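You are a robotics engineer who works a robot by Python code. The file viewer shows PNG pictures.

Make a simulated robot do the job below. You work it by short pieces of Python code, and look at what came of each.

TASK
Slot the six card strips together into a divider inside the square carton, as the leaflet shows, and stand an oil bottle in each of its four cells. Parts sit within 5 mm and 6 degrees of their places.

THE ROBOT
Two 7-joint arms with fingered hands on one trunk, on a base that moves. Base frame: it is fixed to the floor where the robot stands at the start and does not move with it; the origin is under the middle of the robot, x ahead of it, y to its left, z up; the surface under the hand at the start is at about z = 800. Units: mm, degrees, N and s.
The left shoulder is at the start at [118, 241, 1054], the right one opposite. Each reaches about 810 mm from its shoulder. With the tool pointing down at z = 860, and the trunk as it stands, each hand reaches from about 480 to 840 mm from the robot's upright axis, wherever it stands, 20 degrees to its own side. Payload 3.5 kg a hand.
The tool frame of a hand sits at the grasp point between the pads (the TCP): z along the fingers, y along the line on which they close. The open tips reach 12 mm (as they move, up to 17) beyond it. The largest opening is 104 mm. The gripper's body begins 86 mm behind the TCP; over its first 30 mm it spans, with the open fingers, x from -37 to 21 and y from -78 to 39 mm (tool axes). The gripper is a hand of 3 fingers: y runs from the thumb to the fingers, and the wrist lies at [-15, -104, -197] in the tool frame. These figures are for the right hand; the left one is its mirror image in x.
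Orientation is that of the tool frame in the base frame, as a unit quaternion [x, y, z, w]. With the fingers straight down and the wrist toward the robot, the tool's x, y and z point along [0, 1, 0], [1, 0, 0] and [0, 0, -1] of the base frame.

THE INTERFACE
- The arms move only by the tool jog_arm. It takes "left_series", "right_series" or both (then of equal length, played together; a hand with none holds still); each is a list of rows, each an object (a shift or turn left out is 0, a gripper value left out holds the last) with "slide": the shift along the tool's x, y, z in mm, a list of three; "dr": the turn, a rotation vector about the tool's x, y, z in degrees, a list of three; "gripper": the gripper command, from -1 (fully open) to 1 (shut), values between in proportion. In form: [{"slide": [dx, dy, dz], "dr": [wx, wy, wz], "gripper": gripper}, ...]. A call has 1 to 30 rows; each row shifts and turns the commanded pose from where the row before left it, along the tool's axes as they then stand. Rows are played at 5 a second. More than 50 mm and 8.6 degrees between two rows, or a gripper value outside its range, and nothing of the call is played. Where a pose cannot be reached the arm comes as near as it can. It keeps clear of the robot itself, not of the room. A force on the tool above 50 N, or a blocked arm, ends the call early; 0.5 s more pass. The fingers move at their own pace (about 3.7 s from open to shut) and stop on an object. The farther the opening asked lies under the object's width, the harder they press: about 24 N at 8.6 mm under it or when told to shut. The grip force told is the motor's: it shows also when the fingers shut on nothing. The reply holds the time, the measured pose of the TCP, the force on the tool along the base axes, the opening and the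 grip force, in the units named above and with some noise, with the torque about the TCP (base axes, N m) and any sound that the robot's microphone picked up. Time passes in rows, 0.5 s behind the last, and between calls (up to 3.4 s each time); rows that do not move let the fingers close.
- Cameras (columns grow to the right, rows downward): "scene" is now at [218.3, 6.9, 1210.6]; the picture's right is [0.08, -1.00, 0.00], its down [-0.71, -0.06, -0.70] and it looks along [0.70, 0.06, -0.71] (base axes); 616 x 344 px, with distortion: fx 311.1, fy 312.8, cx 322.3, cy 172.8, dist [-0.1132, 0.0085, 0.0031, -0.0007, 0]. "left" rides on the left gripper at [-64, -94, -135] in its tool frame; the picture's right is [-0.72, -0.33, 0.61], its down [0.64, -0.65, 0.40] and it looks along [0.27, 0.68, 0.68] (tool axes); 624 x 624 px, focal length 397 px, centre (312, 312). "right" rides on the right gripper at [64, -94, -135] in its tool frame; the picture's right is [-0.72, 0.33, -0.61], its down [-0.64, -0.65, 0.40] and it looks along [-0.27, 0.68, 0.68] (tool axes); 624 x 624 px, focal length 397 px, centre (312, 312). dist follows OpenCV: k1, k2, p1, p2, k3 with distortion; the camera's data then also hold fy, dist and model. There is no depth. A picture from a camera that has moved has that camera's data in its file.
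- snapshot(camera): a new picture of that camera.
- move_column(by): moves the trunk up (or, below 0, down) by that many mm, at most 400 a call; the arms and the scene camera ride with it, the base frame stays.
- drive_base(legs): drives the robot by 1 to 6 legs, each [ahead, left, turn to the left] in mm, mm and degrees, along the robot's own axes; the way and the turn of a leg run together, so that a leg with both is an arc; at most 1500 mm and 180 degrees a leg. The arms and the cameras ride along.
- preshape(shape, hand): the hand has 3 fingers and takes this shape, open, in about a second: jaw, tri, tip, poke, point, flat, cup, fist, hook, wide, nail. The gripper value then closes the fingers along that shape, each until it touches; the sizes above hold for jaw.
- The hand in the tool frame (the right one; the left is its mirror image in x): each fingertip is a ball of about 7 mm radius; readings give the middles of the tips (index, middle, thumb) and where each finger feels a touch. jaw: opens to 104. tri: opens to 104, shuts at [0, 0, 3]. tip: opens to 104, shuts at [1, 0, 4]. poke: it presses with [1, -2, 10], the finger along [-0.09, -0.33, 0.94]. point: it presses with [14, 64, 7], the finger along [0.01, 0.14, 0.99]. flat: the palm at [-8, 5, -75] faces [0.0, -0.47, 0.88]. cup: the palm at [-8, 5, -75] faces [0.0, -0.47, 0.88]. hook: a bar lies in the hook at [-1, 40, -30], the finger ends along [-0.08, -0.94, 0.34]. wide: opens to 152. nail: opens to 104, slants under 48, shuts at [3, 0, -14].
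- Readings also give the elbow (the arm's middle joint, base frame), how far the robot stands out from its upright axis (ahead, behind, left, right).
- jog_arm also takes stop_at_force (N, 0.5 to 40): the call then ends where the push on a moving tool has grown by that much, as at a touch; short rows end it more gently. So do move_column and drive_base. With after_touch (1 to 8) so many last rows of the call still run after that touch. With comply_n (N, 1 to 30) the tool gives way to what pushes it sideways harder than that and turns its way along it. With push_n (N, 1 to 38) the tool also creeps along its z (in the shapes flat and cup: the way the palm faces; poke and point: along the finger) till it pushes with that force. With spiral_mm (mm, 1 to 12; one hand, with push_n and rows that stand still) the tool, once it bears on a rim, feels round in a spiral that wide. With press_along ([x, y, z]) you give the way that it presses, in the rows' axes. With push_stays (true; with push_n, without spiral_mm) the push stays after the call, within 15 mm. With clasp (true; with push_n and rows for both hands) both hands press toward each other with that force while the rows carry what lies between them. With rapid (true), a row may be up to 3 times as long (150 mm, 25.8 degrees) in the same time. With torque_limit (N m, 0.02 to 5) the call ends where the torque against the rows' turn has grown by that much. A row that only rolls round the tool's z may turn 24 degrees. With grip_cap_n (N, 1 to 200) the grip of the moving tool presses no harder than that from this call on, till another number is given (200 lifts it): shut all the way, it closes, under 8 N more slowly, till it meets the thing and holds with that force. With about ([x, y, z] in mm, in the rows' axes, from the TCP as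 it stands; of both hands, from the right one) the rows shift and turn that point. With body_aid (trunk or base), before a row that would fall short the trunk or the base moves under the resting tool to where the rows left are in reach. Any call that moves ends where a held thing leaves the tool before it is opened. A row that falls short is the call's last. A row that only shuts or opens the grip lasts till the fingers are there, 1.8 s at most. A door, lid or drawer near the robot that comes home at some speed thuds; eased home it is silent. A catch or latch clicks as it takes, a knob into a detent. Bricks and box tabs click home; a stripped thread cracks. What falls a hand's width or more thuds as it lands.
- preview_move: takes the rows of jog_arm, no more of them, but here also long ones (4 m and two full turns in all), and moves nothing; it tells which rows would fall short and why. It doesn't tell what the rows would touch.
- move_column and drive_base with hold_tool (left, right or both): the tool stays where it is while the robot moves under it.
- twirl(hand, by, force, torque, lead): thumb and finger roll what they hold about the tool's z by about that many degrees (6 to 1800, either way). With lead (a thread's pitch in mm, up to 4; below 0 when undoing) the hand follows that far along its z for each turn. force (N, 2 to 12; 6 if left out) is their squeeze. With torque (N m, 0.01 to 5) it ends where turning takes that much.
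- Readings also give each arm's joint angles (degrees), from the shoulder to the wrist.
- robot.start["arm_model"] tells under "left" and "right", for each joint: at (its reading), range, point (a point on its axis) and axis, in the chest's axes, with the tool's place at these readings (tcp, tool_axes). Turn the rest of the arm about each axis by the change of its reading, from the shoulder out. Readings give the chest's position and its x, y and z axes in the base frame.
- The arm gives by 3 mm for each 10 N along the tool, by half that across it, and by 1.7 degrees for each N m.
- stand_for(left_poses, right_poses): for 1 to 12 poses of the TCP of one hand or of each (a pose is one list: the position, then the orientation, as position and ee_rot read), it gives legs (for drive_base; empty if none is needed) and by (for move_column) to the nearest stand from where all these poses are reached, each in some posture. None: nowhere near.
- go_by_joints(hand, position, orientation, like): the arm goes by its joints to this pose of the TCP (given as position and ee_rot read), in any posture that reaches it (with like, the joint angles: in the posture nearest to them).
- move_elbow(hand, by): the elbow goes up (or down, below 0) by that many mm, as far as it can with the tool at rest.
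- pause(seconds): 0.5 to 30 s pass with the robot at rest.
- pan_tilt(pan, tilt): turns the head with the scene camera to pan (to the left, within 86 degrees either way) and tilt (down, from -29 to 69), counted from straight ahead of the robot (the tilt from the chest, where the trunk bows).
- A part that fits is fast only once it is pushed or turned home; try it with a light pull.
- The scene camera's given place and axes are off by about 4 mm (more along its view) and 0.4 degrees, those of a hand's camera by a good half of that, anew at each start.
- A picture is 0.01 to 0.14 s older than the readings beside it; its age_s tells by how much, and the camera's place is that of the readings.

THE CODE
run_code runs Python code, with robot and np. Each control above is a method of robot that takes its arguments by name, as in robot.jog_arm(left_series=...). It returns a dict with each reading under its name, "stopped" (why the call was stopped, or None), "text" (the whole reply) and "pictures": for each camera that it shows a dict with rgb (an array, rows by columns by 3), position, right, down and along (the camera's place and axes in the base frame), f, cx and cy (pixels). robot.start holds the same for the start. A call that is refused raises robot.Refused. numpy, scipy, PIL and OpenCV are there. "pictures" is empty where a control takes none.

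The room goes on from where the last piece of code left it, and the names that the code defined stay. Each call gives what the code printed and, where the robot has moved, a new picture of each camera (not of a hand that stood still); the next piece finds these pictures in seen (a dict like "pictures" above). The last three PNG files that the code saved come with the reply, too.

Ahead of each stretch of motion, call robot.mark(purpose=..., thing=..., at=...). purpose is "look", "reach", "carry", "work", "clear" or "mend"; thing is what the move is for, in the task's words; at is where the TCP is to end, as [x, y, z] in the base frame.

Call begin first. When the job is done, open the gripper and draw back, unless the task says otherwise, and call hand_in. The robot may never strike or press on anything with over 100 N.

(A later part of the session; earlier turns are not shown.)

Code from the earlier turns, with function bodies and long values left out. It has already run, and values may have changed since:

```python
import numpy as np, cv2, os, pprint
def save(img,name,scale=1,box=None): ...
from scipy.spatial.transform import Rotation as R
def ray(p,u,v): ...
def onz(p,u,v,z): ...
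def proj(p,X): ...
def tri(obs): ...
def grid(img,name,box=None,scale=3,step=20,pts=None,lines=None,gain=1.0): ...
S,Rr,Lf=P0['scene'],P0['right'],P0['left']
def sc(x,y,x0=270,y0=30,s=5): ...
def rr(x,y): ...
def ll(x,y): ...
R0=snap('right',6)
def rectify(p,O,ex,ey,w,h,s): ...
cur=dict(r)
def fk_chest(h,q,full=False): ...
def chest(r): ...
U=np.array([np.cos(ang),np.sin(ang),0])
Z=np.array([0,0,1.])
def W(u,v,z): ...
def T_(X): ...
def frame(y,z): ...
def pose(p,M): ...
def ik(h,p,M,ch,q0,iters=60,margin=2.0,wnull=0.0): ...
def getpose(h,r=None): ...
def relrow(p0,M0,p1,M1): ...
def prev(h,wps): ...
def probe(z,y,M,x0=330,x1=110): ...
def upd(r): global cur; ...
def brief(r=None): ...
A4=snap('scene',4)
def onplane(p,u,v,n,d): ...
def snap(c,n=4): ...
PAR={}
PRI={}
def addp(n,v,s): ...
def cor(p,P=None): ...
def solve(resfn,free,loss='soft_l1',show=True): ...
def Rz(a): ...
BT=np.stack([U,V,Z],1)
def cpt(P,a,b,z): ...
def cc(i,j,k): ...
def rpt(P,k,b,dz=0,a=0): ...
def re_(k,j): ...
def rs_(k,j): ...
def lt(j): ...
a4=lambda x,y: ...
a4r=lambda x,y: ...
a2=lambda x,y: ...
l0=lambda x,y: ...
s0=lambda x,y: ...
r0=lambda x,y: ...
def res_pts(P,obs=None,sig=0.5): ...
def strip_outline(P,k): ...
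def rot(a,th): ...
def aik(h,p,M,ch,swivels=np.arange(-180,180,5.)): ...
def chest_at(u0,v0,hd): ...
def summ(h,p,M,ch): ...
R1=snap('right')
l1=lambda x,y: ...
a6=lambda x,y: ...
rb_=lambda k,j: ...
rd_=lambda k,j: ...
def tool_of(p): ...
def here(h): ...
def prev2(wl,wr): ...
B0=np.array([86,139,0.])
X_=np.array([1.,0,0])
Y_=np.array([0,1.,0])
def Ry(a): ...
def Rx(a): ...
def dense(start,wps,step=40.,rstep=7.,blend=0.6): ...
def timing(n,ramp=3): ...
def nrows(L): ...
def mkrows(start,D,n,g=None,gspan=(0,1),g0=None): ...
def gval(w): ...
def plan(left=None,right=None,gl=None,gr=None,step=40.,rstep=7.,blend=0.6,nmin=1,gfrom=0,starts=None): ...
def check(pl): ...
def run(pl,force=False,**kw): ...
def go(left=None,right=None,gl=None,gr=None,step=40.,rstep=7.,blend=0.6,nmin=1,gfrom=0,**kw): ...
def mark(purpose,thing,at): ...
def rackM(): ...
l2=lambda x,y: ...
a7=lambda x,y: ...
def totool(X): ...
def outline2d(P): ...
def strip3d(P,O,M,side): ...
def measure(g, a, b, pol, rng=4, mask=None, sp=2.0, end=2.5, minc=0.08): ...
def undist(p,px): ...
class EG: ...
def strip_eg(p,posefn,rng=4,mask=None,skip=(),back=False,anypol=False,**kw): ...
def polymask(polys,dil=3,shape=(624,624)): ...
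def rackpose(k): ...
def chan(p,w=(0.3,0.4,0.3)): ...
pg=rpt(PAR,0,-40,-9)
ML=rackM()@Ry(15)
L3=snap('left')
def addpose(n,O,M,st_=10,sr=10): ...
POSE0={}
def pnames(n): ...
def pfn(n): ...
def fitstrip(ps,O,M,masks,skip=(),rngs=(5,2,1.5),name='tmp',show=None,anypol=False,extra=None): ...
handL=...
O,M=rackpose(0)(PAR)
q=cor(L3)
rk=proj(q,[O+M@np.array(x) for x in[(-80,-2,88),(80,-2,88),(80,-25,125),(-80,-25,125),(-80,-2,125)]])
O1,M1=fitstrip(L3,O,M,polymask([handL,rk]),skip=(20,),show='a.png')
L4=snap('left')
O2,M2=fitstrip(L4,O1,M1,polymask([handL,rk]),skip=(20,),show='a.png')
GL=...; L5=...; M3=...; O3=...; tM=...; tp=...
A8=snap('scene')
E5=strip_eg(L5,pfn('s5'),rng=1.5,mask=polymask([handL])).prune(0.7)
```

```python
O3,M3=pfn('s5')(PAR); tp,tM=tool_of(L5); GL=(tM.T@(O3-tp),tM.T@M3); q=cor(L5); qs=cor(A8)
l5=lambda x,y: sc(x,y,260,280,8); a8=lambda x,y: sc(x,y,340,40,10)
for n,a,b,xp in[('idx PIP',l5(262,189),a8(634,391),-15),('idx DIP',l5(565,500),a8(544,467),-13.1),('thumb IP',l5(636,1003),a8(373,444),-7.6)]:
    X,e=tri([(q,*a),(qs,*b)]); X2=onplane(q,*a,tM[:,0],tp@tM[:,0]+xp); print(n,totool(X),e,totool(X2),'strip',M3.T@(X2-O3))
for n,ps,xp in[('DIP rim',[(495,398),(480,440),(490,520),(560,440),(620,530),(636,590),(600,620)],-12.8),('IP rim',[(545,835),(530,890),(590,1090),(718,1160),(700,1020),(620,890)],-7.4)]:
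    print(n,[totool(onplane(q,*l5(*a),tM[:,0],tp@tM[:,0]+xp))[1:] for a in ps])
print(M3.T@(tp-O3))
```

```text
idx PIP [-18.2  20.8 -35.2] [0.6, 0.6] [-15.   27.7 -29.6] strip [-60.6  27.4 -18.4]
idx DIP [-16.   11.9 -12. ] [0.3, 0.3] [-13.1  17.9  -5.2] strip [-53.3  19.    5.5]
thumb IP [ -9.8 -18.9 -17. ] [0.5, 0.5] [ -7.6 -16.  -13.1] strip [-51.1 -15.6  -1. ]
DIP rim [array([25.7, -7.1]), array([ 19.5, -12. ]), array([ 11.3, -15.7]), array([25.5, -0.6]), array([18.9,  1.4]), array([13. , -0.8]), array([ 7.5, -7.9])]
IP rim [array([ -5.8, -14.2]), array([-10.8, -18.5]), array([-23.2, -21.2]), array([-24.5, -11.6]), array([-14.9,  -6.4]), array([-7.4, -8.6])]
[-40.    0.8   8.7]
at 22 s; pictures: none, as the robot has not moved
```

```python
def hand_sph(h,w):
    yo=7+w/2; s=[]
    for x in(6,-11): s+=[(x,yo,4,7),(x,yo+11,-6,7.5),(x,yo*0.87+17,-18,8),(x,yo*0.75+22,-31,9),(x,yo*0.4+26,-50,11),(x,28,-70,14)]
    s+=[(0,-yo,3,7.5),(0,-yo-9,-14,9),(0,-yo*0.8-18,-31,11),(0,-yo*0.6-28,-48,14),(0,-yo*0.3-33,-66,19),(0,-35,-85,22),(-8,5,-90,30),(-8,-25,-110,32),(-12,-60,-140,42),(-15,-104,-197,55),(66,-102,-143,27),(35,-85,-150,15)]
    s=np.array(s,float)
    if h=='left': s[:,0]*=-1
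    return s
def place_sph(s,p,M): return np.c_[p+s[:,:3]@M.T,s[:,3]]
STRIP_S=np.array([(x,0,z,2) for x in np.linspace(-88,88,12) for z in np.linspace(0,111,8)])
def dist_ss(a,b): return (np.linalg.norm(a[:,None,:3]-b[None,:,:3],axis=2)-a[:,3,None]-b[None,:,3]).min()
LEAF=np.array([(*W(417-147*f,v,1066-266*f),3) for f in np.linspace(0,1,20) for v in np.linspace(119,542,28)]+[(*W(u,v,z),3) for u in(417,470) for z in np.linspace(800,1000,5) for v in np.linspace(119,542,12)])
BOT={}
for n,o in {1:[(S,*sc(927,615)),(Rr,*rr(420,1177)),(A4,*a4(1026,725))],2:[(S,*sc(730,178)),(Rr,*rr(789,609)),(A4,*a4(816,182)),(R1,324,327.5)],3:[(S,*sc(228,255)),(Rr,*rr(172,263)),(A4,*a4(247,318)),(R1,126,245)],4:[(S,*sc(150,88)),(Rr,*rr(352,55)),(A4,*a4(141,94)),(R1,175,139)]}.items():
    X,e=tri([(cor(p),u,v) for p,u,v in o]); BOT[n]=X; print(n,T_(X),e)
def bot_sph(ns): return np.array([(BOT[n][0],BOT[n][1],z,r) for n in ns for z,r in((825,30),(850,30),(872,28),(898,18))])
CART_S=np.array([(*cpt(PAR,a,b,z),2) for z in(923,890,860,830) for t in np.linspace(-92,92,24) for a,b in((t,92),(t,-92),(92,t),(-92,t))])
def clear(pl,held={},w={},bots=(1,2,3,4)):
    rows,poses,n,S_=pl; ch=chest(cur); out={}; Q={h:np.array(cur[h+'_joint angles']) for h in('left','right')}; HP={h:(S_[h] if h in S_ else getpose(h)) for h in Q}
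    def rec(k,d,i):
        if k not in out or d<out[k][0]: out[k]=(round(float(d)),i)
    for i in range(n):
        B={}
        for h in Q:
            p,M=poses[h][i] if h in poses else HP[h]
            B[h]=place_sph(hand_sph(h,w.get(h,cur[h+'_grip_width'])),p,M)
            Q[h],err,pts=ik(h,p,M,ch,Q[h]); 
            B[h+'arm']=np.array([(*(pts[3]+(pts[5]-pts[3])*f),48) for f in np.linspace(0,1,7)]+[(*(pts[3]+(pts[1]-pts[3])*f),55) for f in np.linspace(0,0.6,4)])
            if h in held: B[h+'obj']=place_sph(held[h][2] if len(held[h])>2 else STRIP_S,p+M@held[h][0],M@held[h][1])
        for k in B:
            if k.replace('arm','').replace('obj','') not in poses: continue
            rec(k+'-leaf',dist_ss(B[k],LEAF),i); rec(k+'-carton',dist_ss(B[k],CART_S),i); rec(k+'-wall',(900-B[k][:,:3]@U-B[k][:,3]).min(),i)
            if bots: rec(k+'-bot',dist_ss(B[k],bot_sph(bots)),i)
        for a in B:
            for b in B:
                if a.startswith('left') and b.startswith('right'): rec(a+'-'+b,dist_ss(B[a],B[b]),i)
    print(n,'rows',{k:v for k,v in out.items() if v[0]<70})
def mid(Ma,Mb,f): return Ma@R.from_rotvec(R.from_matrix(Ma.T@Mb).as_rotvec()*f).as_matrix()
def tool_for(G,O,Ms): M=Ms@G[1].T; return O-M@G[0],M
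MsH=frame(-Y_,rot(Y_,-45)@(-Z)); OH=B0+[510,0,1245]
def right_on(O,Ms,depth=3.5): return O+Ms@[31,0,depth],Ms@Rz(180)@(Rx(4)@Rz(-1.5)).T
def plan_pass(GL):
    pl0,Ml0=here('left'); pr0,Mr0=here('right'); pL,MLh=tool_for(GL,OH,MsH); pR,MR=right_on(OH,MsH,-40); u0=T_(pl0)[0]
    return plan(left=[(W(u0+10,665,1140),mid(Ml0,MLh,0.1)),(W(440,570,1235),mid(Ml0,MLh,0.5)),(pL,MLh)],right=[(pR+[10,-90,10],mid(Mr0,MR,0.85)),(pR,MR)],gr=gval(24),blend=1.2)
pl=plan_pass(GL); clear(pl,{'left':GL},{'right':30}); print(check(pl))
```

```text
1 [577.4  57.7 913. ] [0.1, 0.5, 0.4]
2 [808.8 173.3 916.4] [0.8, 1.0, 0.5, 1.1]
3 [662.8 327.2 915.6] [0.7, 1.2, 1.0, 0.5]
4 [779.2 425.7 914.7] [1.8, 1.8, 1.1, 0.9]
19 rows {'leftobj-leaf': (41, 9), 'left-right': (38, 16), 'leftobj-right': (30, 17)}
(True, ['every row is in reach'])
at 22 s; pictures: scene
```

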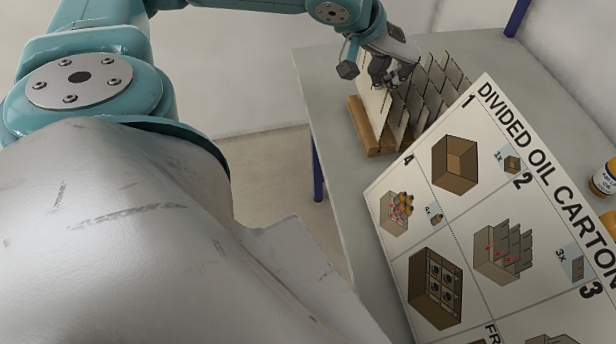

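```python
mark('carry','card strip',tool_for(GL,OH,MsH)[0])
run(pl); upd(robot.pan_tilt(pan=-20,tilt=32)); brief()
handR=[(623-x,y) for x,y in handL]
def inhand(h,G,show=None,rngs=(8,4,2,1.5),polys=[],**kw):
    p=snap(h); tp,tM=tool_of(p)
    O,M=fitstrip(p,tp+tM@G[0],tM@G[1],polymask([handL if h=='left' else handR]+polys),rngs=rngs,show=show,**kw)
    G=(tM.T@(O-tp),tM.T@M); print(h,'strip in tool',G[0],R.from_matrix(G[1]).as_euler('YXZ',degrees=True),'world',T_(O)); return G,O,M,p
GL,Ol,Ml,L6=inhand('left',GL,'a.png')
tp,tM=here('right'); GR,Or,Mr,R2=inhand('right',(tM.T@(Ol-tp),tM.T@Ml),'b.png')
print(Ml.T@(Or-Ol),R.from_matrix(Ml.T@Mr).as_rotvec(degrees=True))
```

```text
t 28.5 stopped None chest [139.0, 139.2, 1182.6] base [82.3, 140.3, 0.2]
left uvz [ 479.5  334.1 1210.6] F [0.4, -0.2, 0.6] w 1.4 gf 9.5 q [110.6, 34.2, -72.6, 127.0, 55.5, -61.8, -4.8] elbow [ 196.5  642.1 1241.9] tips [[-5.4, 4.8, 3.4], [11.3, 6.7, 3.9], [1.0, -9.4, 2.5]]
right uvz [ 500.2  342.7 1294.1] F [-0.9, 0.4, -0.4] w 24.7 gf 0.0 q [109.4, 20.9, -50.8, 99.9, 77.7, -79.9, -25.3] elbow [ 480.   -18.5 1252.2] tips [[5.7, 19.3, 4.1], [-11.1, 19.3, 3.0], [0.4, -19.4, 3.1]]
left_touch [[-5.0, 0.8, 2.9], [11.5, 1.4, 2.9], [-0.2, -4.0, 3.0]]
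rms 0.51 tmp_t0=0.94(0.08) tmp_t1=0.10(0.08) tmp_t2=0.72(0.10) tmp_r0=0.99(0.06) tmp_r1=-1.51(0.04) tmp_r2=0.16(0.04)
n [284]
left strip in tool [41.6  1.4  2. ] [-15.2   5.2   2.1] world [ 502.3  343.1 1246.1]
rms 0.64 tmp_t0=1.78(0.05) tmp_t1=-0.56(0.05) tmp_t2=0.16(0.10) tmp_r0=0.18(0.06) tmp_r1=0.30(0.07) tmp_r2=0.05(0.04)
n [171]
right strip in tool [31.5 -1.9 37.5] [  1.1   3.2 178.6] world [ 503.4  344.1 1247.2]
[ 1.8 -0.6  0.2] [0.2 0.3 0. ]
at 29 s; pictures: scene, right, left, a.png, b.png
```

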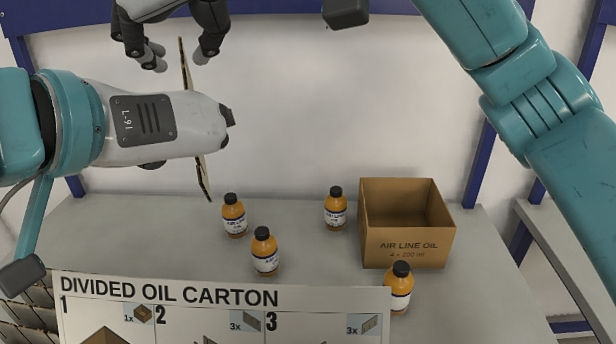

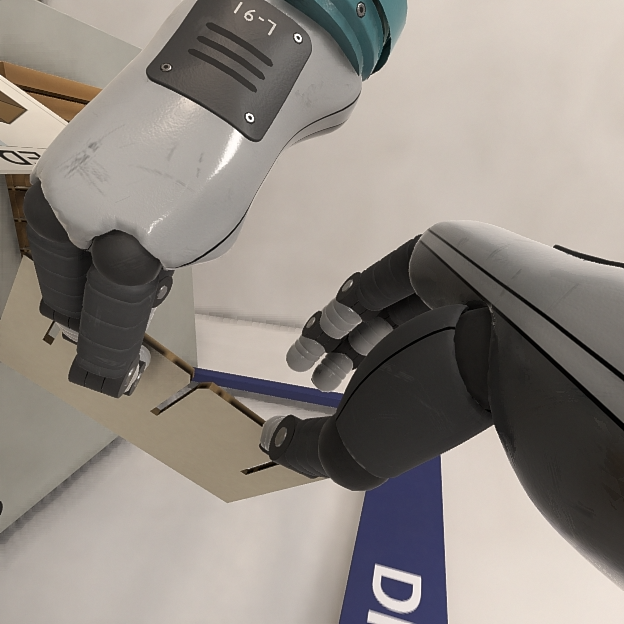

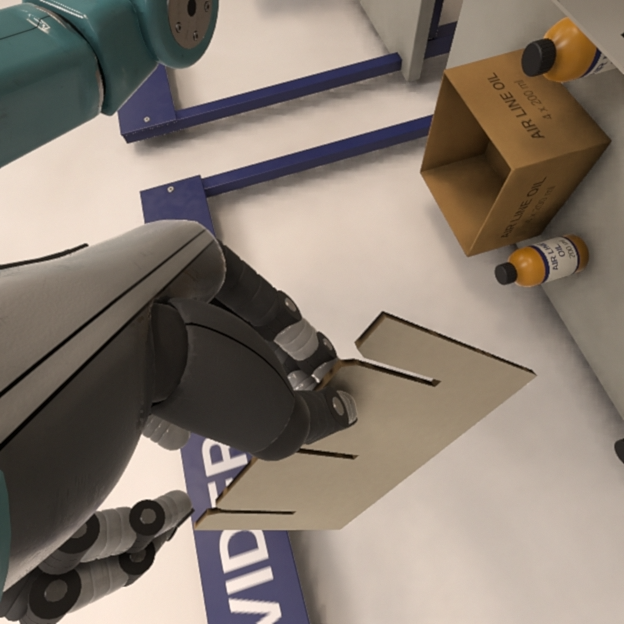

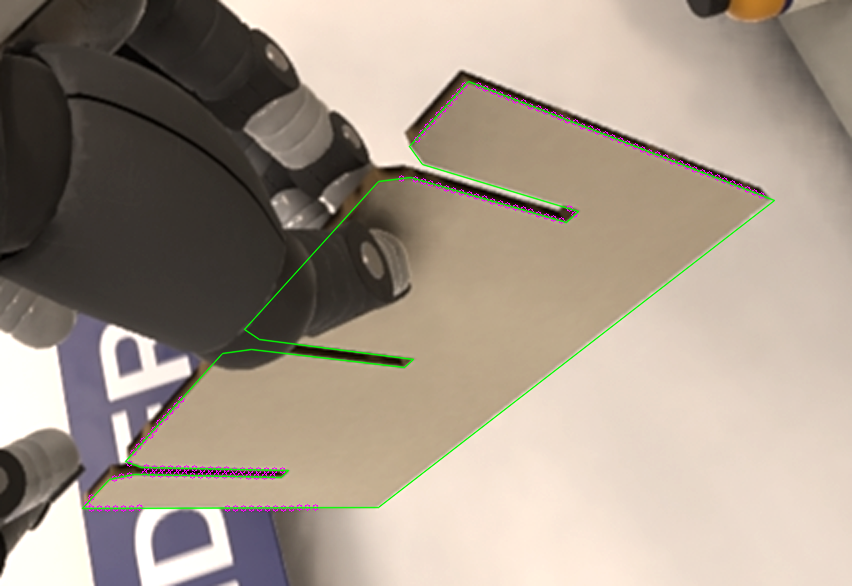

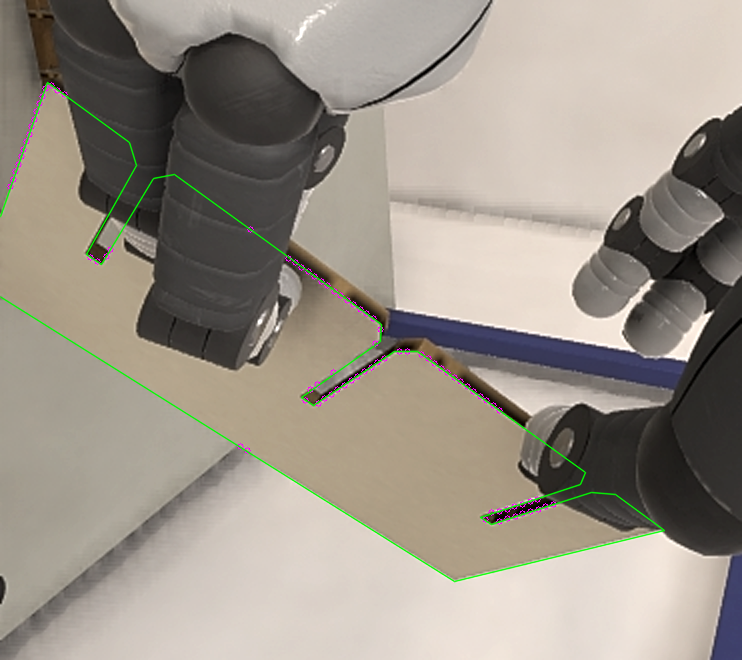

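```python
def circ(p,X,r):
    q=cor(p); d=X-q['position'];d/=np.linalg.norm(d);a=np.cross(d,[0.3,0.2,1]);a/=np.linalg.norm(a);b=np.cross(d,a)
    return proj(q,[X+r*(np.cos(t)*a+np.sin(t)*b) for t in np.linspace(0,2*np.pi,40)])
tp,tM=tool_of(R0); tips0=[(5.7,57.5,3.1),(-10.8,58.9,4.4),(0,-58.6,2)]
grid(R0['rgb'],'a.png',(200,270,400,580),4,0,gain=1.4,lines=[circ(R0,tp+tM@np.array(t),7) for t in tips0])
tp,tM=tool_of(R2); tips2=[(5.8,19.3,4),(-11.1,19.3,3.4),(0,-19.7,2.8)]
grid(R2['rgb'],'b.png',(245,270,385,470),6,0,gain=1.4,lines=[circ(R2,tp+tM@np.array(t),7) for t in tips2])
A9=snap('scene'); qs=cor(A9)
grid(A9['rgb'],'c.png',(100,0,250,110),8,0,gain=1.4,lines=[circ(A9,tp+tM@np.array(t),7) for t in tips2]+[proj(qs,strip3d(PAR,Or,Mr,0))])
```

```text
at 29 s; pictures: a.png, b.png, c.png
```

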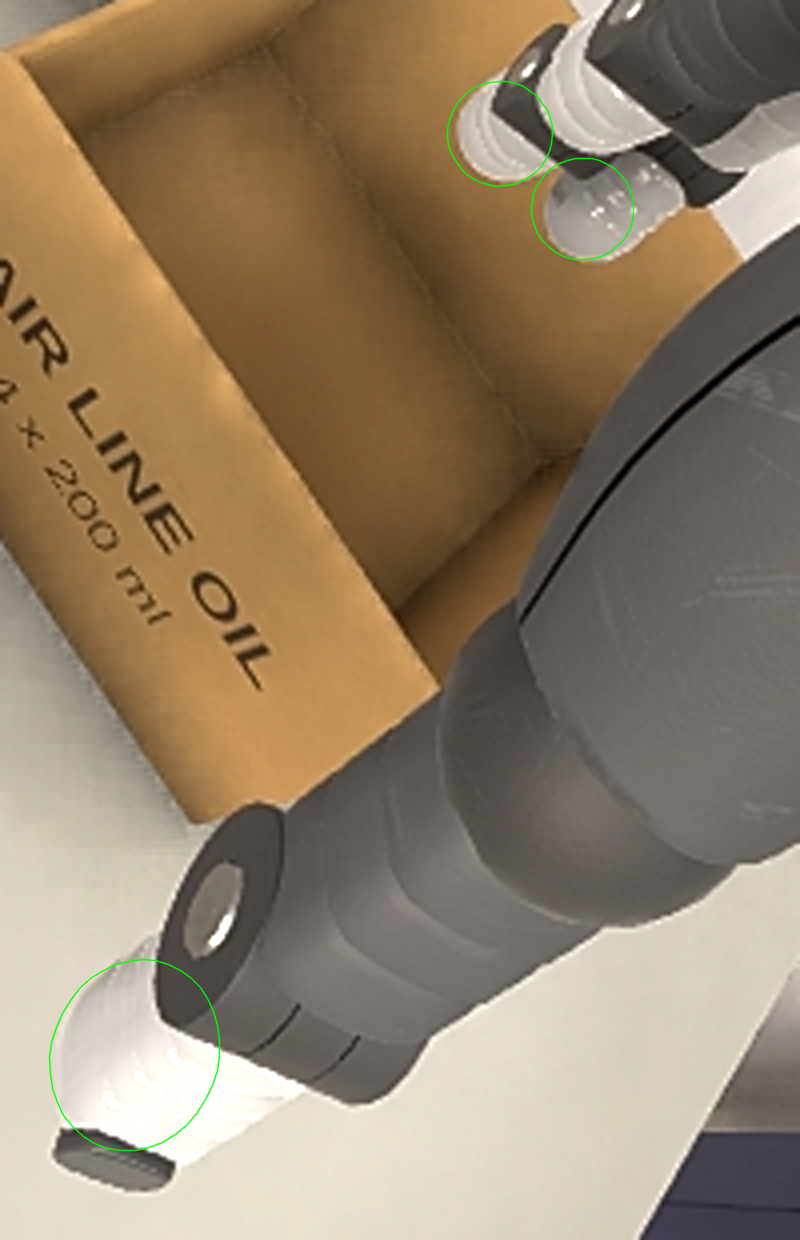

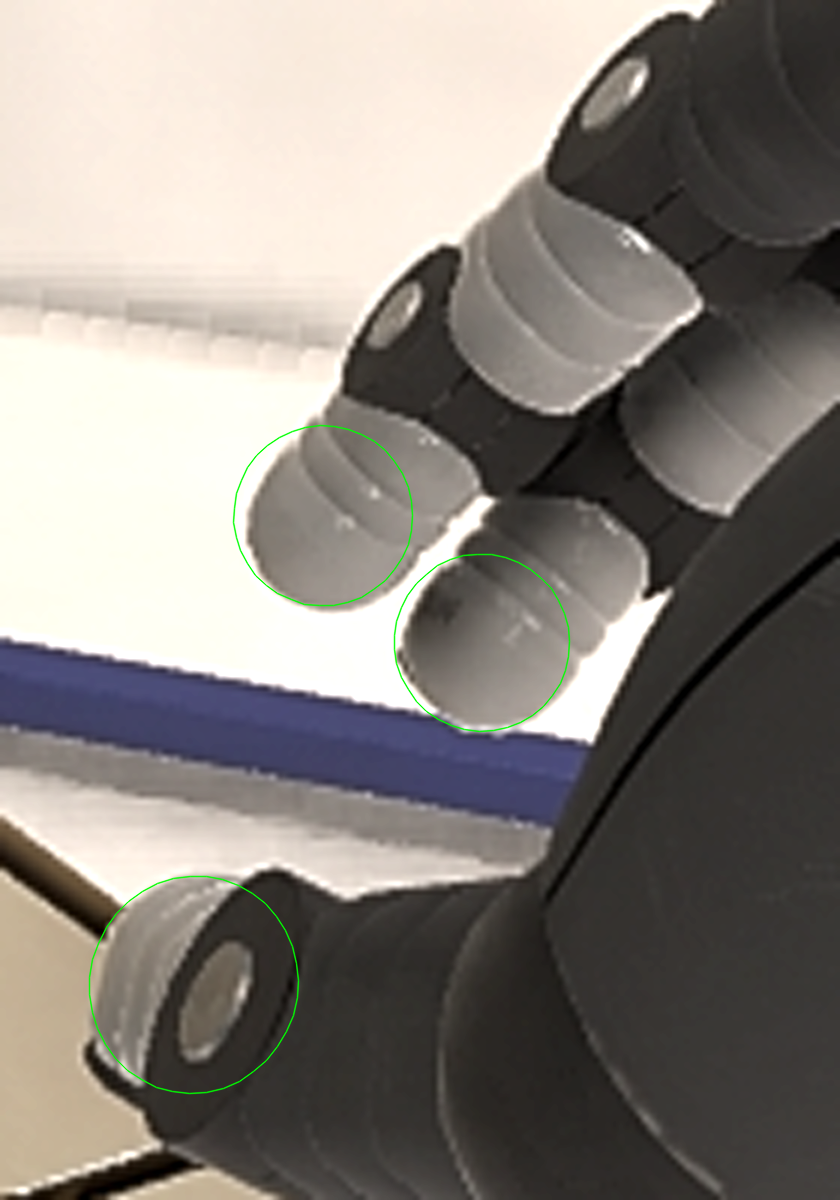

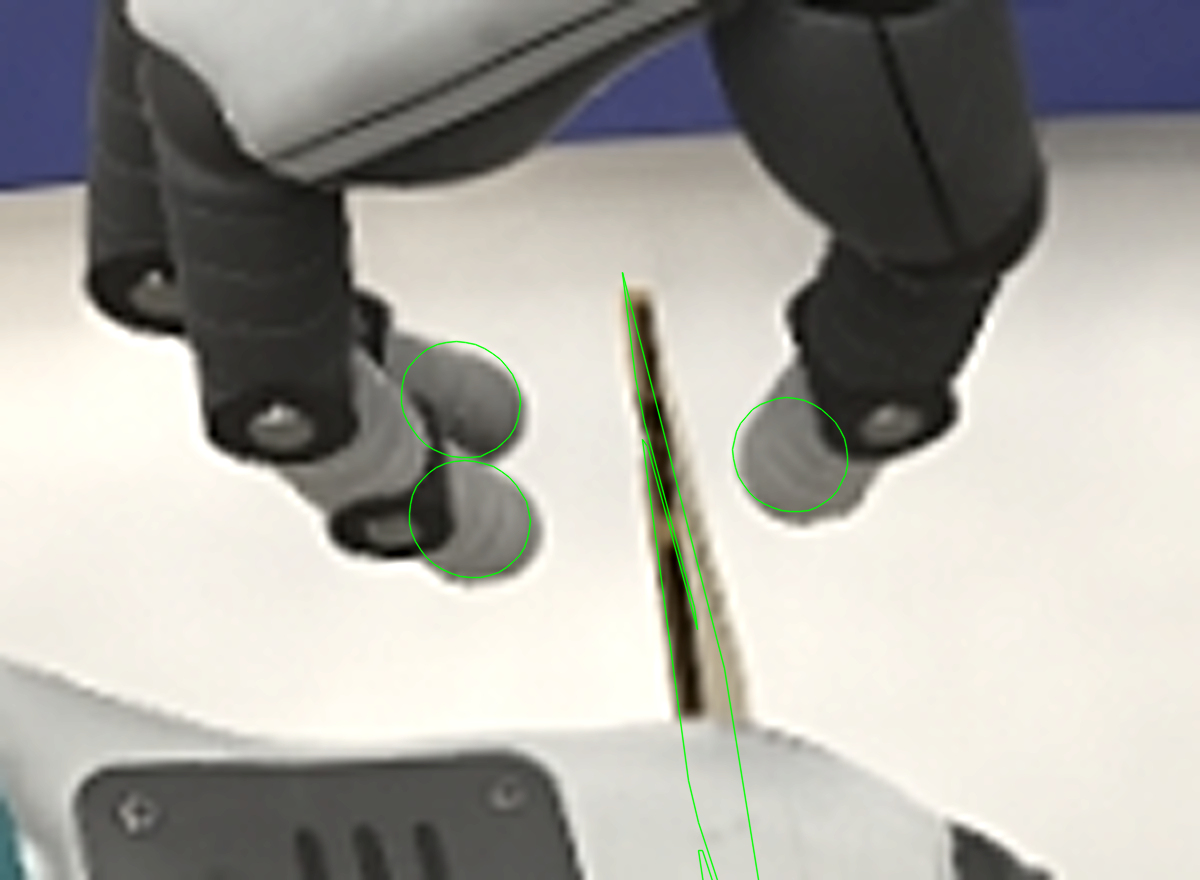

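```python
PAR['right_t0']-=0.45;PAR['right_t1']-=0.25
def right_on(O,Ms,depth=3.5,x=31): return O+Ms@[x,-0.7,depth],Ms@Rz(180)@(Rx(4)@Rz(-1.5)).T
tp,tM=here('right'); GR,Or,Mr,R2=inhand('right',GR,anypol=True)
pR,MR=right_on(Or,Mr)
mark('reach','card strip',pR)
go(right=[(pR,MR)],gr=gval(15),step=12)
tp,tM=here('right'); GR,Or,Mr,R3=inhand('right',(tM.T@(Or-tp),tM.T@Mr),'b.png',anypol=True)
print('TCP in strip',Mr.T@(tp-Or)); brief()
```

```text
rms 0.52 tmp_t0=-0.39(0.04) tmp_t1=-0.13(0.04) tmp_t2=0.31(0.07) tmp_r0=0.05(0.02) tmp_r1=-0.11(0.05) tmp_r2=-0.12(0.03)
n [265]
right strip in tool [31.9 -1.8 37.8] [  1.2   3.1 178.5] world [ 503.3  344.2 1246.7]
rms 0.55 tmp_t0=0.18(0.03) tmp_t1=-1.35(0.04) tmp_t2=2.48(0.05) tmp_r0=0.12(0.02) tmp_r1=-0.33(0.03) tmp_r2=-0.38(0.02)
n [311]
right strip in tool [31.2 -2.3 -2.3] [  0.5   3.6 178.1] world [ 504.5  346.1 1245.1]
TCP in strip [31.3 -1.4  1.9]
t 30.2 stopped None chest [138.9, 139.2, 1182.6] base [82.3, 140.3, 0.2]
left uvz [ 479.5  334.1 1210.6] F [0.5, 0.5, -0.1] w 1.4 gf 10.0 q [110.6, 34.2, -72.6, 127.0, 55.5, -61.8, -4.8] elbow [ 196.5  642.1 1241.9] tips [[-5.4, 4.8, 3.4], [11.3, 6.7, 3.9], [1.0, -9.4, 2.5]]
right uvz [ 524.2  356.9 1265.4] F [0.0, -1.0, -0.7] w 14.4 gf 0.0 q [105.1, 20.7, -52.2, 97.4, 75.9, -76.4, -29.2] elbow [ 483.8  -13.6 1228.1] tips [[5.8, 14.2, 3.3], [-10.9, 14.1, 3.1], [-0.5, -16.4, 3.0]]
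left_touch [[-5.4, -0.2, 2.9], [12.1, 1.5, 2.5], [0.4, -4.4, 2.9]]
right joints allow a turn about the tool's z of [80.0, -140.0]
at 30 s; pictures: scene, right, b.png
```

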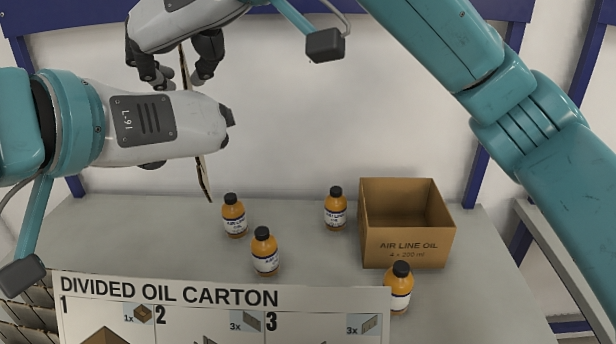

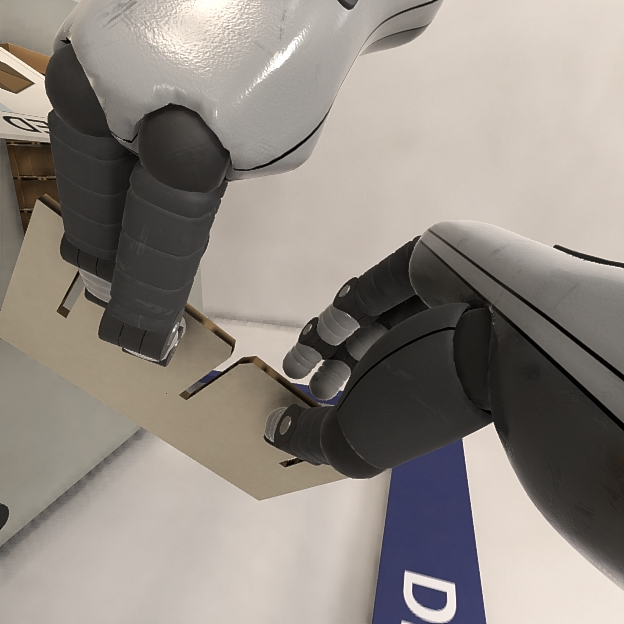

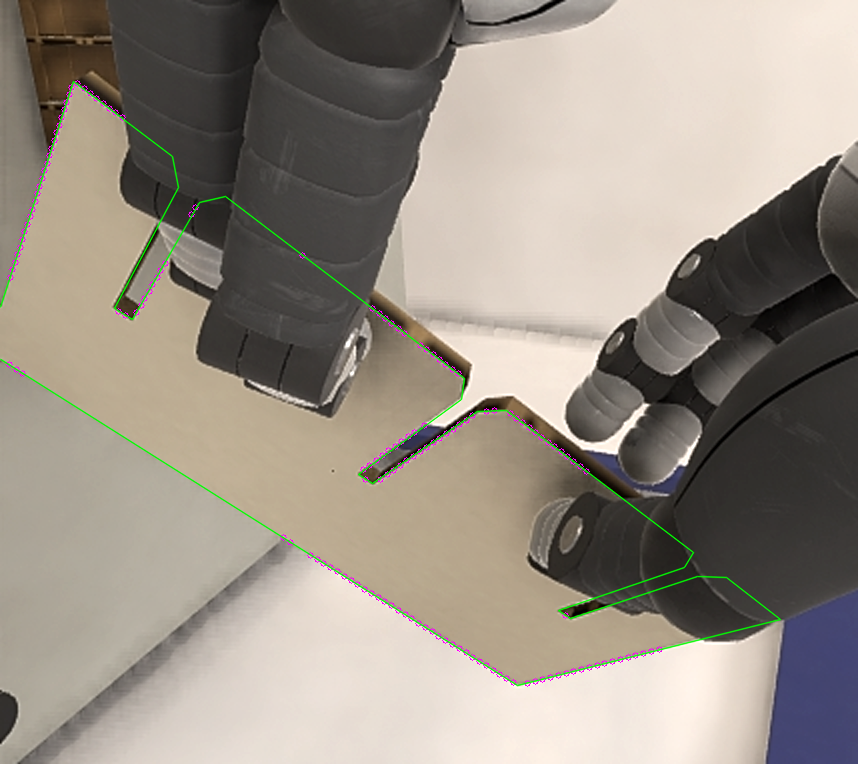

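```python
upd(robot.jog_arm(right_series=[{'slide':[0,-0.8,1.8],'gripper':1},{'gripper':1},{}],grip_cap_n=10)); brief()
GR,Or,Mr,R4=inhand('right',GR,anypol=True)
if cur['right_grasp_force']>6 and len(cur.get('right_touch',[]))>=2:
    mark('clear','card strip',cur['left_position'])
    upd(robot.jog_arm(left_series=[{'gripper':gval(7)}])); brief()
    GR,Or,Mr,R5=inhand('right',GR,'b.png',anypol=True)
```

```text
t 31.4 stopped None chest [139.0, 139.2, 1182.6] base [82.3, 140.3, 0.2]
left uvz [ 479.5  334.2 1210.7] F [0.0, 0.3, 0.5] w 1.4 gf 9.7 q [110.6, 34.2, -72.5, 126.9, 55.5, -61.8, -4.8] elbow [ 196.5  642.1 1241.9] tips [[-5.4, 4.8, 3.4], [11.3, 6.7, 3.9], [1.0, -9.4, 2.5]]
right uvz [ 525.9  355.4 1262.1] F [0.8, -0.1, -0.3] w 0.0 gf 10.3 q [104.7, 20.9, -52.1, 97.3, 76.2, -76.2, -29.8] elbow [ 483.7  -13.8 1225.7] tips [[6.4, 5.8, 3.9], [-10.8, 6.5, 3.8], [-0.3, -7.7, 3.5]]
left_mean force [-0.13, 0.08, -0.26]
left_touch [[-4.5, -0.3, 3.4], [11.8, 0.8, 3.3], [0.4, -2.9, 2.4]]
right_mean force [-0.19, 0.01, 0.22]
right_touch [[6.4, 1.0, 4.1], [-11.7, 2.3, 3.5], [0.2, -2.4, 2.9]]
right joints allow a turn about the tool's z of [80.0, -150.0]
rms 0.52 tmp_t0=0.98(0.03) tmp_t1=-1.76(0.04) tmp_t2=-2.32(0.05) tmp_r0=-0.21(0.02) tmp_r1=0.07(0.03) tmp_r2=-0.64(0.02)
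n [299]
right strip in tool [30.3 -0.4 -4.5] [  0.4   3.8 177.4] world [ 504.1  345.9 1245.3]
t 32.3 stopped None chest [139.0, 139.2, 1182.6] base [82.3, 140.3, 0.2]
left uvz [ 479.5  334.2 1210.7] F [-0.5, 0.5, -0.1] w 5.6 gf 0.1 q [110.6, 34.2, -72.6, 127.0, 55.5, -61.8, -4.8] elbow [ 196.5  642.1 1241.9] tips [[-5.5, 7.0, 3.8], [10.3, 7.2, 3.8], [1.4, -12.0, 2.1]]
right uvz [ 525.8  355.4 1262.1] F [-0.3, -0.2, -0.6] w 0.0 gf 9.6 q [104.7, 20.9, -52.1, 97.3, 76.2, -76.2, -29.8] elbow [ 483.7  -13.8 1225.7] tips [[6.6, 5.3, 4.3], [-10.0, 7.7, 3.5], [-0.3, -7.7, 3.5]]
left_mean force [-0.41, 0.19, -0.31]
right_mean force [0.61, -0.24, 0.02]
right_touch [[7.1, 1.2, 4.0], [-11.4, 2.7, 4.1], [-0.5, -3.3, 4.5]]
left joints allow a turn about the tool's z of [150.0, -130.0]
rms 0.54 tmp_t0=-0.19(0.03) tmp_t1=0.10(0.04) tmp_t2=-0.68(0.05) tmp_r0=-0.21(0.02) tmp_r1=-2.65(0.03) tmp_r2=0.43(0.02)
n [279]
right strip in tool [30.4 -0.5 -5.2] [  3.1   4.1 178. ] world [ 503.5  345.6 1245.7]
at 32 s; pictures: scene, right, left, b.png
```

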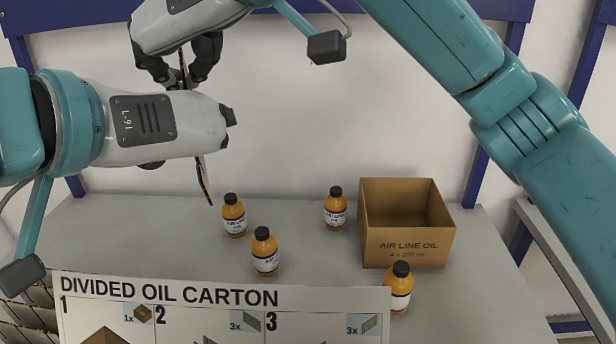

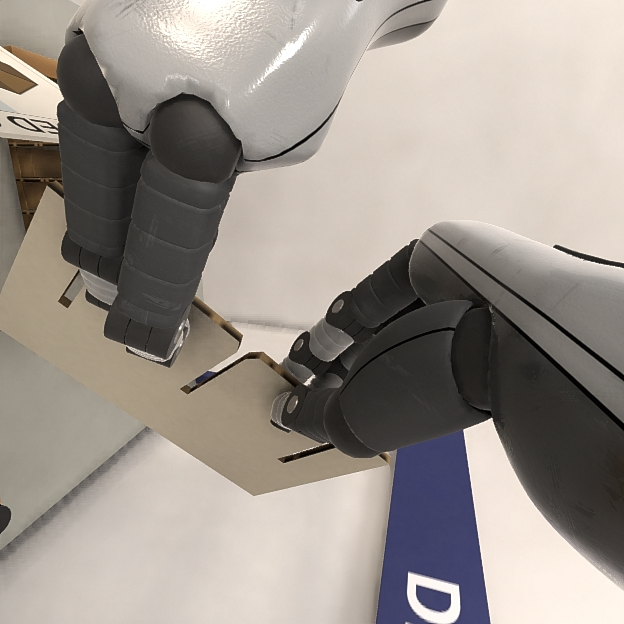

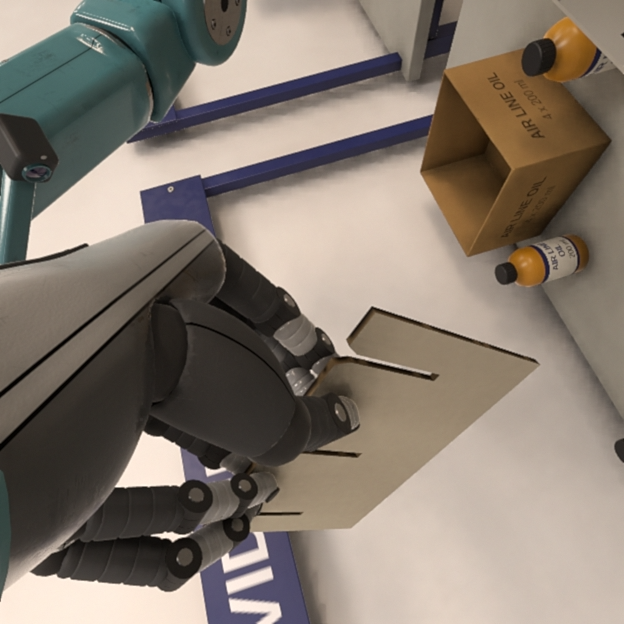

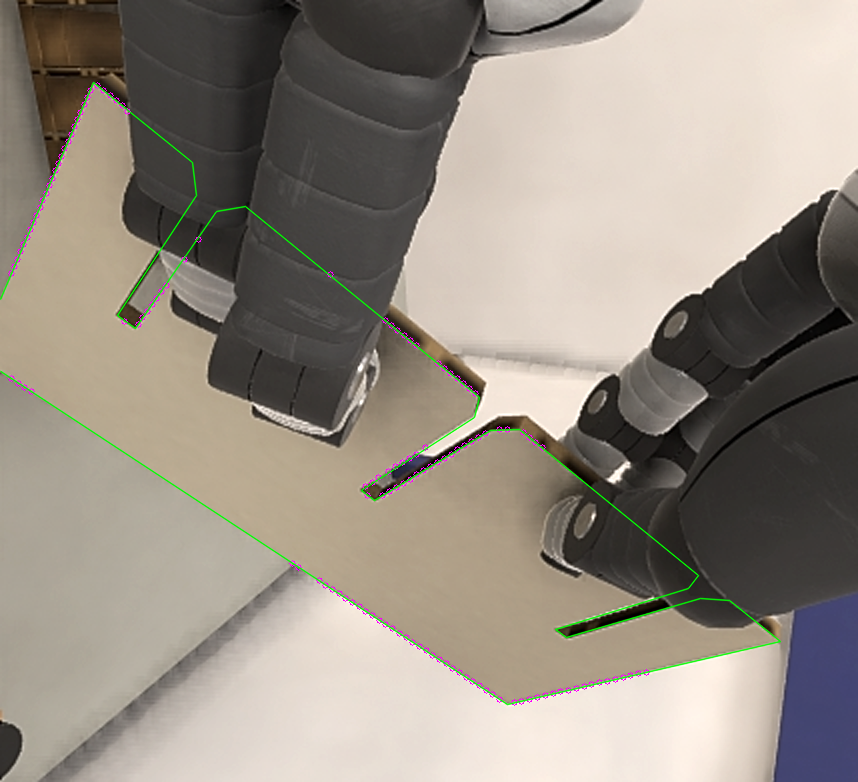

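```python
GR=(GR[0],GR[1]@Rz(180))
def cartM(): return frame(BT@Rz(PAR['ca'])@X_,-Z)
def cpos(a,b,z): return cpt(PAR,a,b,z)
def plan_apart(GR,Otgt,Mtgt,pnext,Mnext,gl=gval(22)):
    pl0,Ml0=here('left'); pr0,Mr0=here('right'); pR,MR=tool_for(GR,Otgt,Mtgt)
    pb=pl0-Ml0[:,2]*35
    a=plan(left=[(pb,Ml0)],right=[(pr0,Mr0)],gl=gl,step=16)
    un=T_(pnext)[0]
    b=plan(left=[(W(420,560,1225),mid(Ml0,Mnext,0.5)),(W(un,665,1130),mid(Ml0,Mnext,0.95)),(pnext,Mnext)],right=[(pR+Z*70-U*40,mid(Mr0,MR,0.85)),(pR,MR)],blend=1.2,starts={'left':(pb,Ml0),'right':(pr0,Mr0)})
    return join(a,b)
def join(a,b): return ({k:a[0][k]+b[0][k] for k in a[0]},{k:a[1][k]+b[1][k] for k in a[1]},a[2]+b[2],a[3])
pg=rpt(PAR,1,-40,-10); ML=rackM()@Ry(15)
pl=plan_apart(GR,cpos(58,0,923+25+111),cartM(),pg+Z*40,ML); clear(pl,{'right':GR},{'left':22,'right':4}); print(check(pl))
```

```text
24 rows {'right-wall': (43, 23), 'rightobj-carton': (21, 23), 'rightobj-bot': (63, 23), 'left-right': (38, 0), 'left-rightobj': (8, 0)}
(True, ['every row is in reach'])
at 32 s; pictures: scene
```

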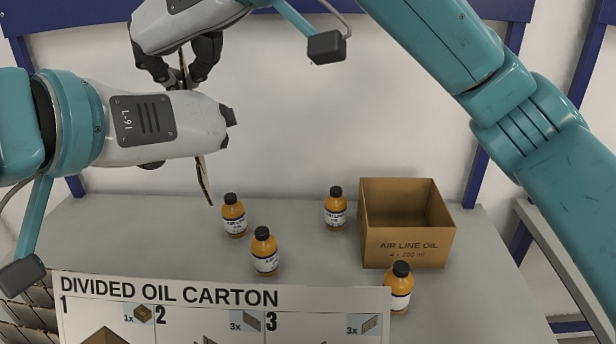

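```python
ds=[round(dist_ss(place_sph(hand_sph('left',22),*pl[1]['left'][i]),place_sph(STRIP_S,pl[1]['right'][i][0]+pl[1]['right'][i][1]@GR[0],pl[1]['right'][i][1]@GR[1]))) for i in range(14)]; print(ds)
assert min(ds[4:])>15
mark('carry','card strip',cpos(65,-31,910))
run(pl); brief()
GR,Or,Mr,R6=inhand('right',GR,'b.png',anypol=True)
A10=snap('scene')
grid(R6['rgb'],'a.png',None,2,0,gain=1.5)
```

```text
[8, 9, 14, 17, 12, 23, 55, 106, 155, 205, 254, 301, 345, 387]
Traceback (most recent call last):
  File "code37", line 3, in <module>
    assert min(ds[4:])>15
           ^^^^^^^^^^^^^^
AssertionError
at 32 s; pictures: none, as the robot has not moved
```

```python
def plan_apart(GR,Otgt,Mtgt,pnext,Mnext,gl=gval(22)):
    pl0,Ml0=here('left'); pr0,Mr0=here('right'); pR,MR=tool_for(GR,Otgt,Mtgt)
    pb=pl0-Ml0[:,2]*48
    a=plan(left=[(pb,Ml0)],right=[(pr0,Mr0)],gl=gl,step=17)
    un=T_(pnext)[0]
    b=plan(left=[(W(420,560,1225),mid(Ml0,Mnext,0.5)),(W(un,665,1130),mid(Ml0,Mnext,0.95)),(pnext,Mnext)],right=[(pR+Z*70-U*40,mid(Mr0,MR,0.85)),(pR,MR)],blend=1.2,starts={'left':(pb,Ml0),'right':(pr0,Mr0)})
    return join(a,b)
pl=plan_apart(GR,cpos(58,0,923+25+111),cartM(),pg+Z*40,ML)
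ds=[round(dist_ss(place_sph(hand_sph('left',22),*pl[1]['left'][i]),place_sph(STRIP_S,pl[1]['right'][i][0]+pl[1]['right'][i][1]@GR[0],pl[1]['right'][i][1]@GR[1]))) for i in range(14)]; print(ds)
assert min(ds[4:])>15
mark('carry','card strip',cpos(65,-31,910))
run(pl); brief()
GR,Or,Mr,R6=inhand('right',GR,'b.png',anypol=True)
A10=snap('scene')
grid(R6['rgb'],'a.png',None,2,0,gain=1.5)
```

```text
[8, 11, 21, 27, 23, 31, 61, 109, 157, 205, 254, 301, 345, 387]
t 37.6 stopped None chest [139.3, 138.4, 1180.8] base [82.3, 140.3, 0.2]
left uvz [368.2 660.8 955. ] F [-0.4, 0.6, 0.0] w 22.9 gf 0.1 q [86.2, 76.4, -82.1, 122.0, 55.7, -60.4, 26.5] elbow [  -3.3  714.8 1160.1] tips [[-6.4, 18.1, 4.3], [11.3, 17.5, 3.8], [0.1, -18.7, 3.1]]
right uvz [ 819.2  -10.  1055.4] F [0.2, 0.1, 0.9] w 0.0 gf 9.8 q [87.3, 44.4, -52.4, 64.6, 43.3, -79.8, 32.6] elbow [ 470.5 -134.8 1146. ] tips [[6.3, 5.2, 4.6], [-10.4, 5.8, 3.3], [-0.3, -7.7, 3.5]]
right_touch [[6.5, 0.5, 3.9], [-10.0, 1.0, 4.3], [-0.5, -2.9, 4.4]]
left joints allow a turn about the tool's z of [190.0, -130.0]
right joints allow a turn about the tool's z of [60.0, -50.0]
rms 0.58 tmp_t0=0.04(0.03) tmp_t1=0.41(0.04) tmp_t2=0.97(0.06) tmp_r0=0.20(0.02) tmp_r1=-1.29(0.03) tmp_r2=0.76(0.02)
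n [441]
right strip in tool [30.5 -0.1 -4.2] [ 1.8  4.2 -1.3] world [ 819.1   20.9 1059.6]
at 38 s; pictures: scene, right, left, b.png, a.png
```

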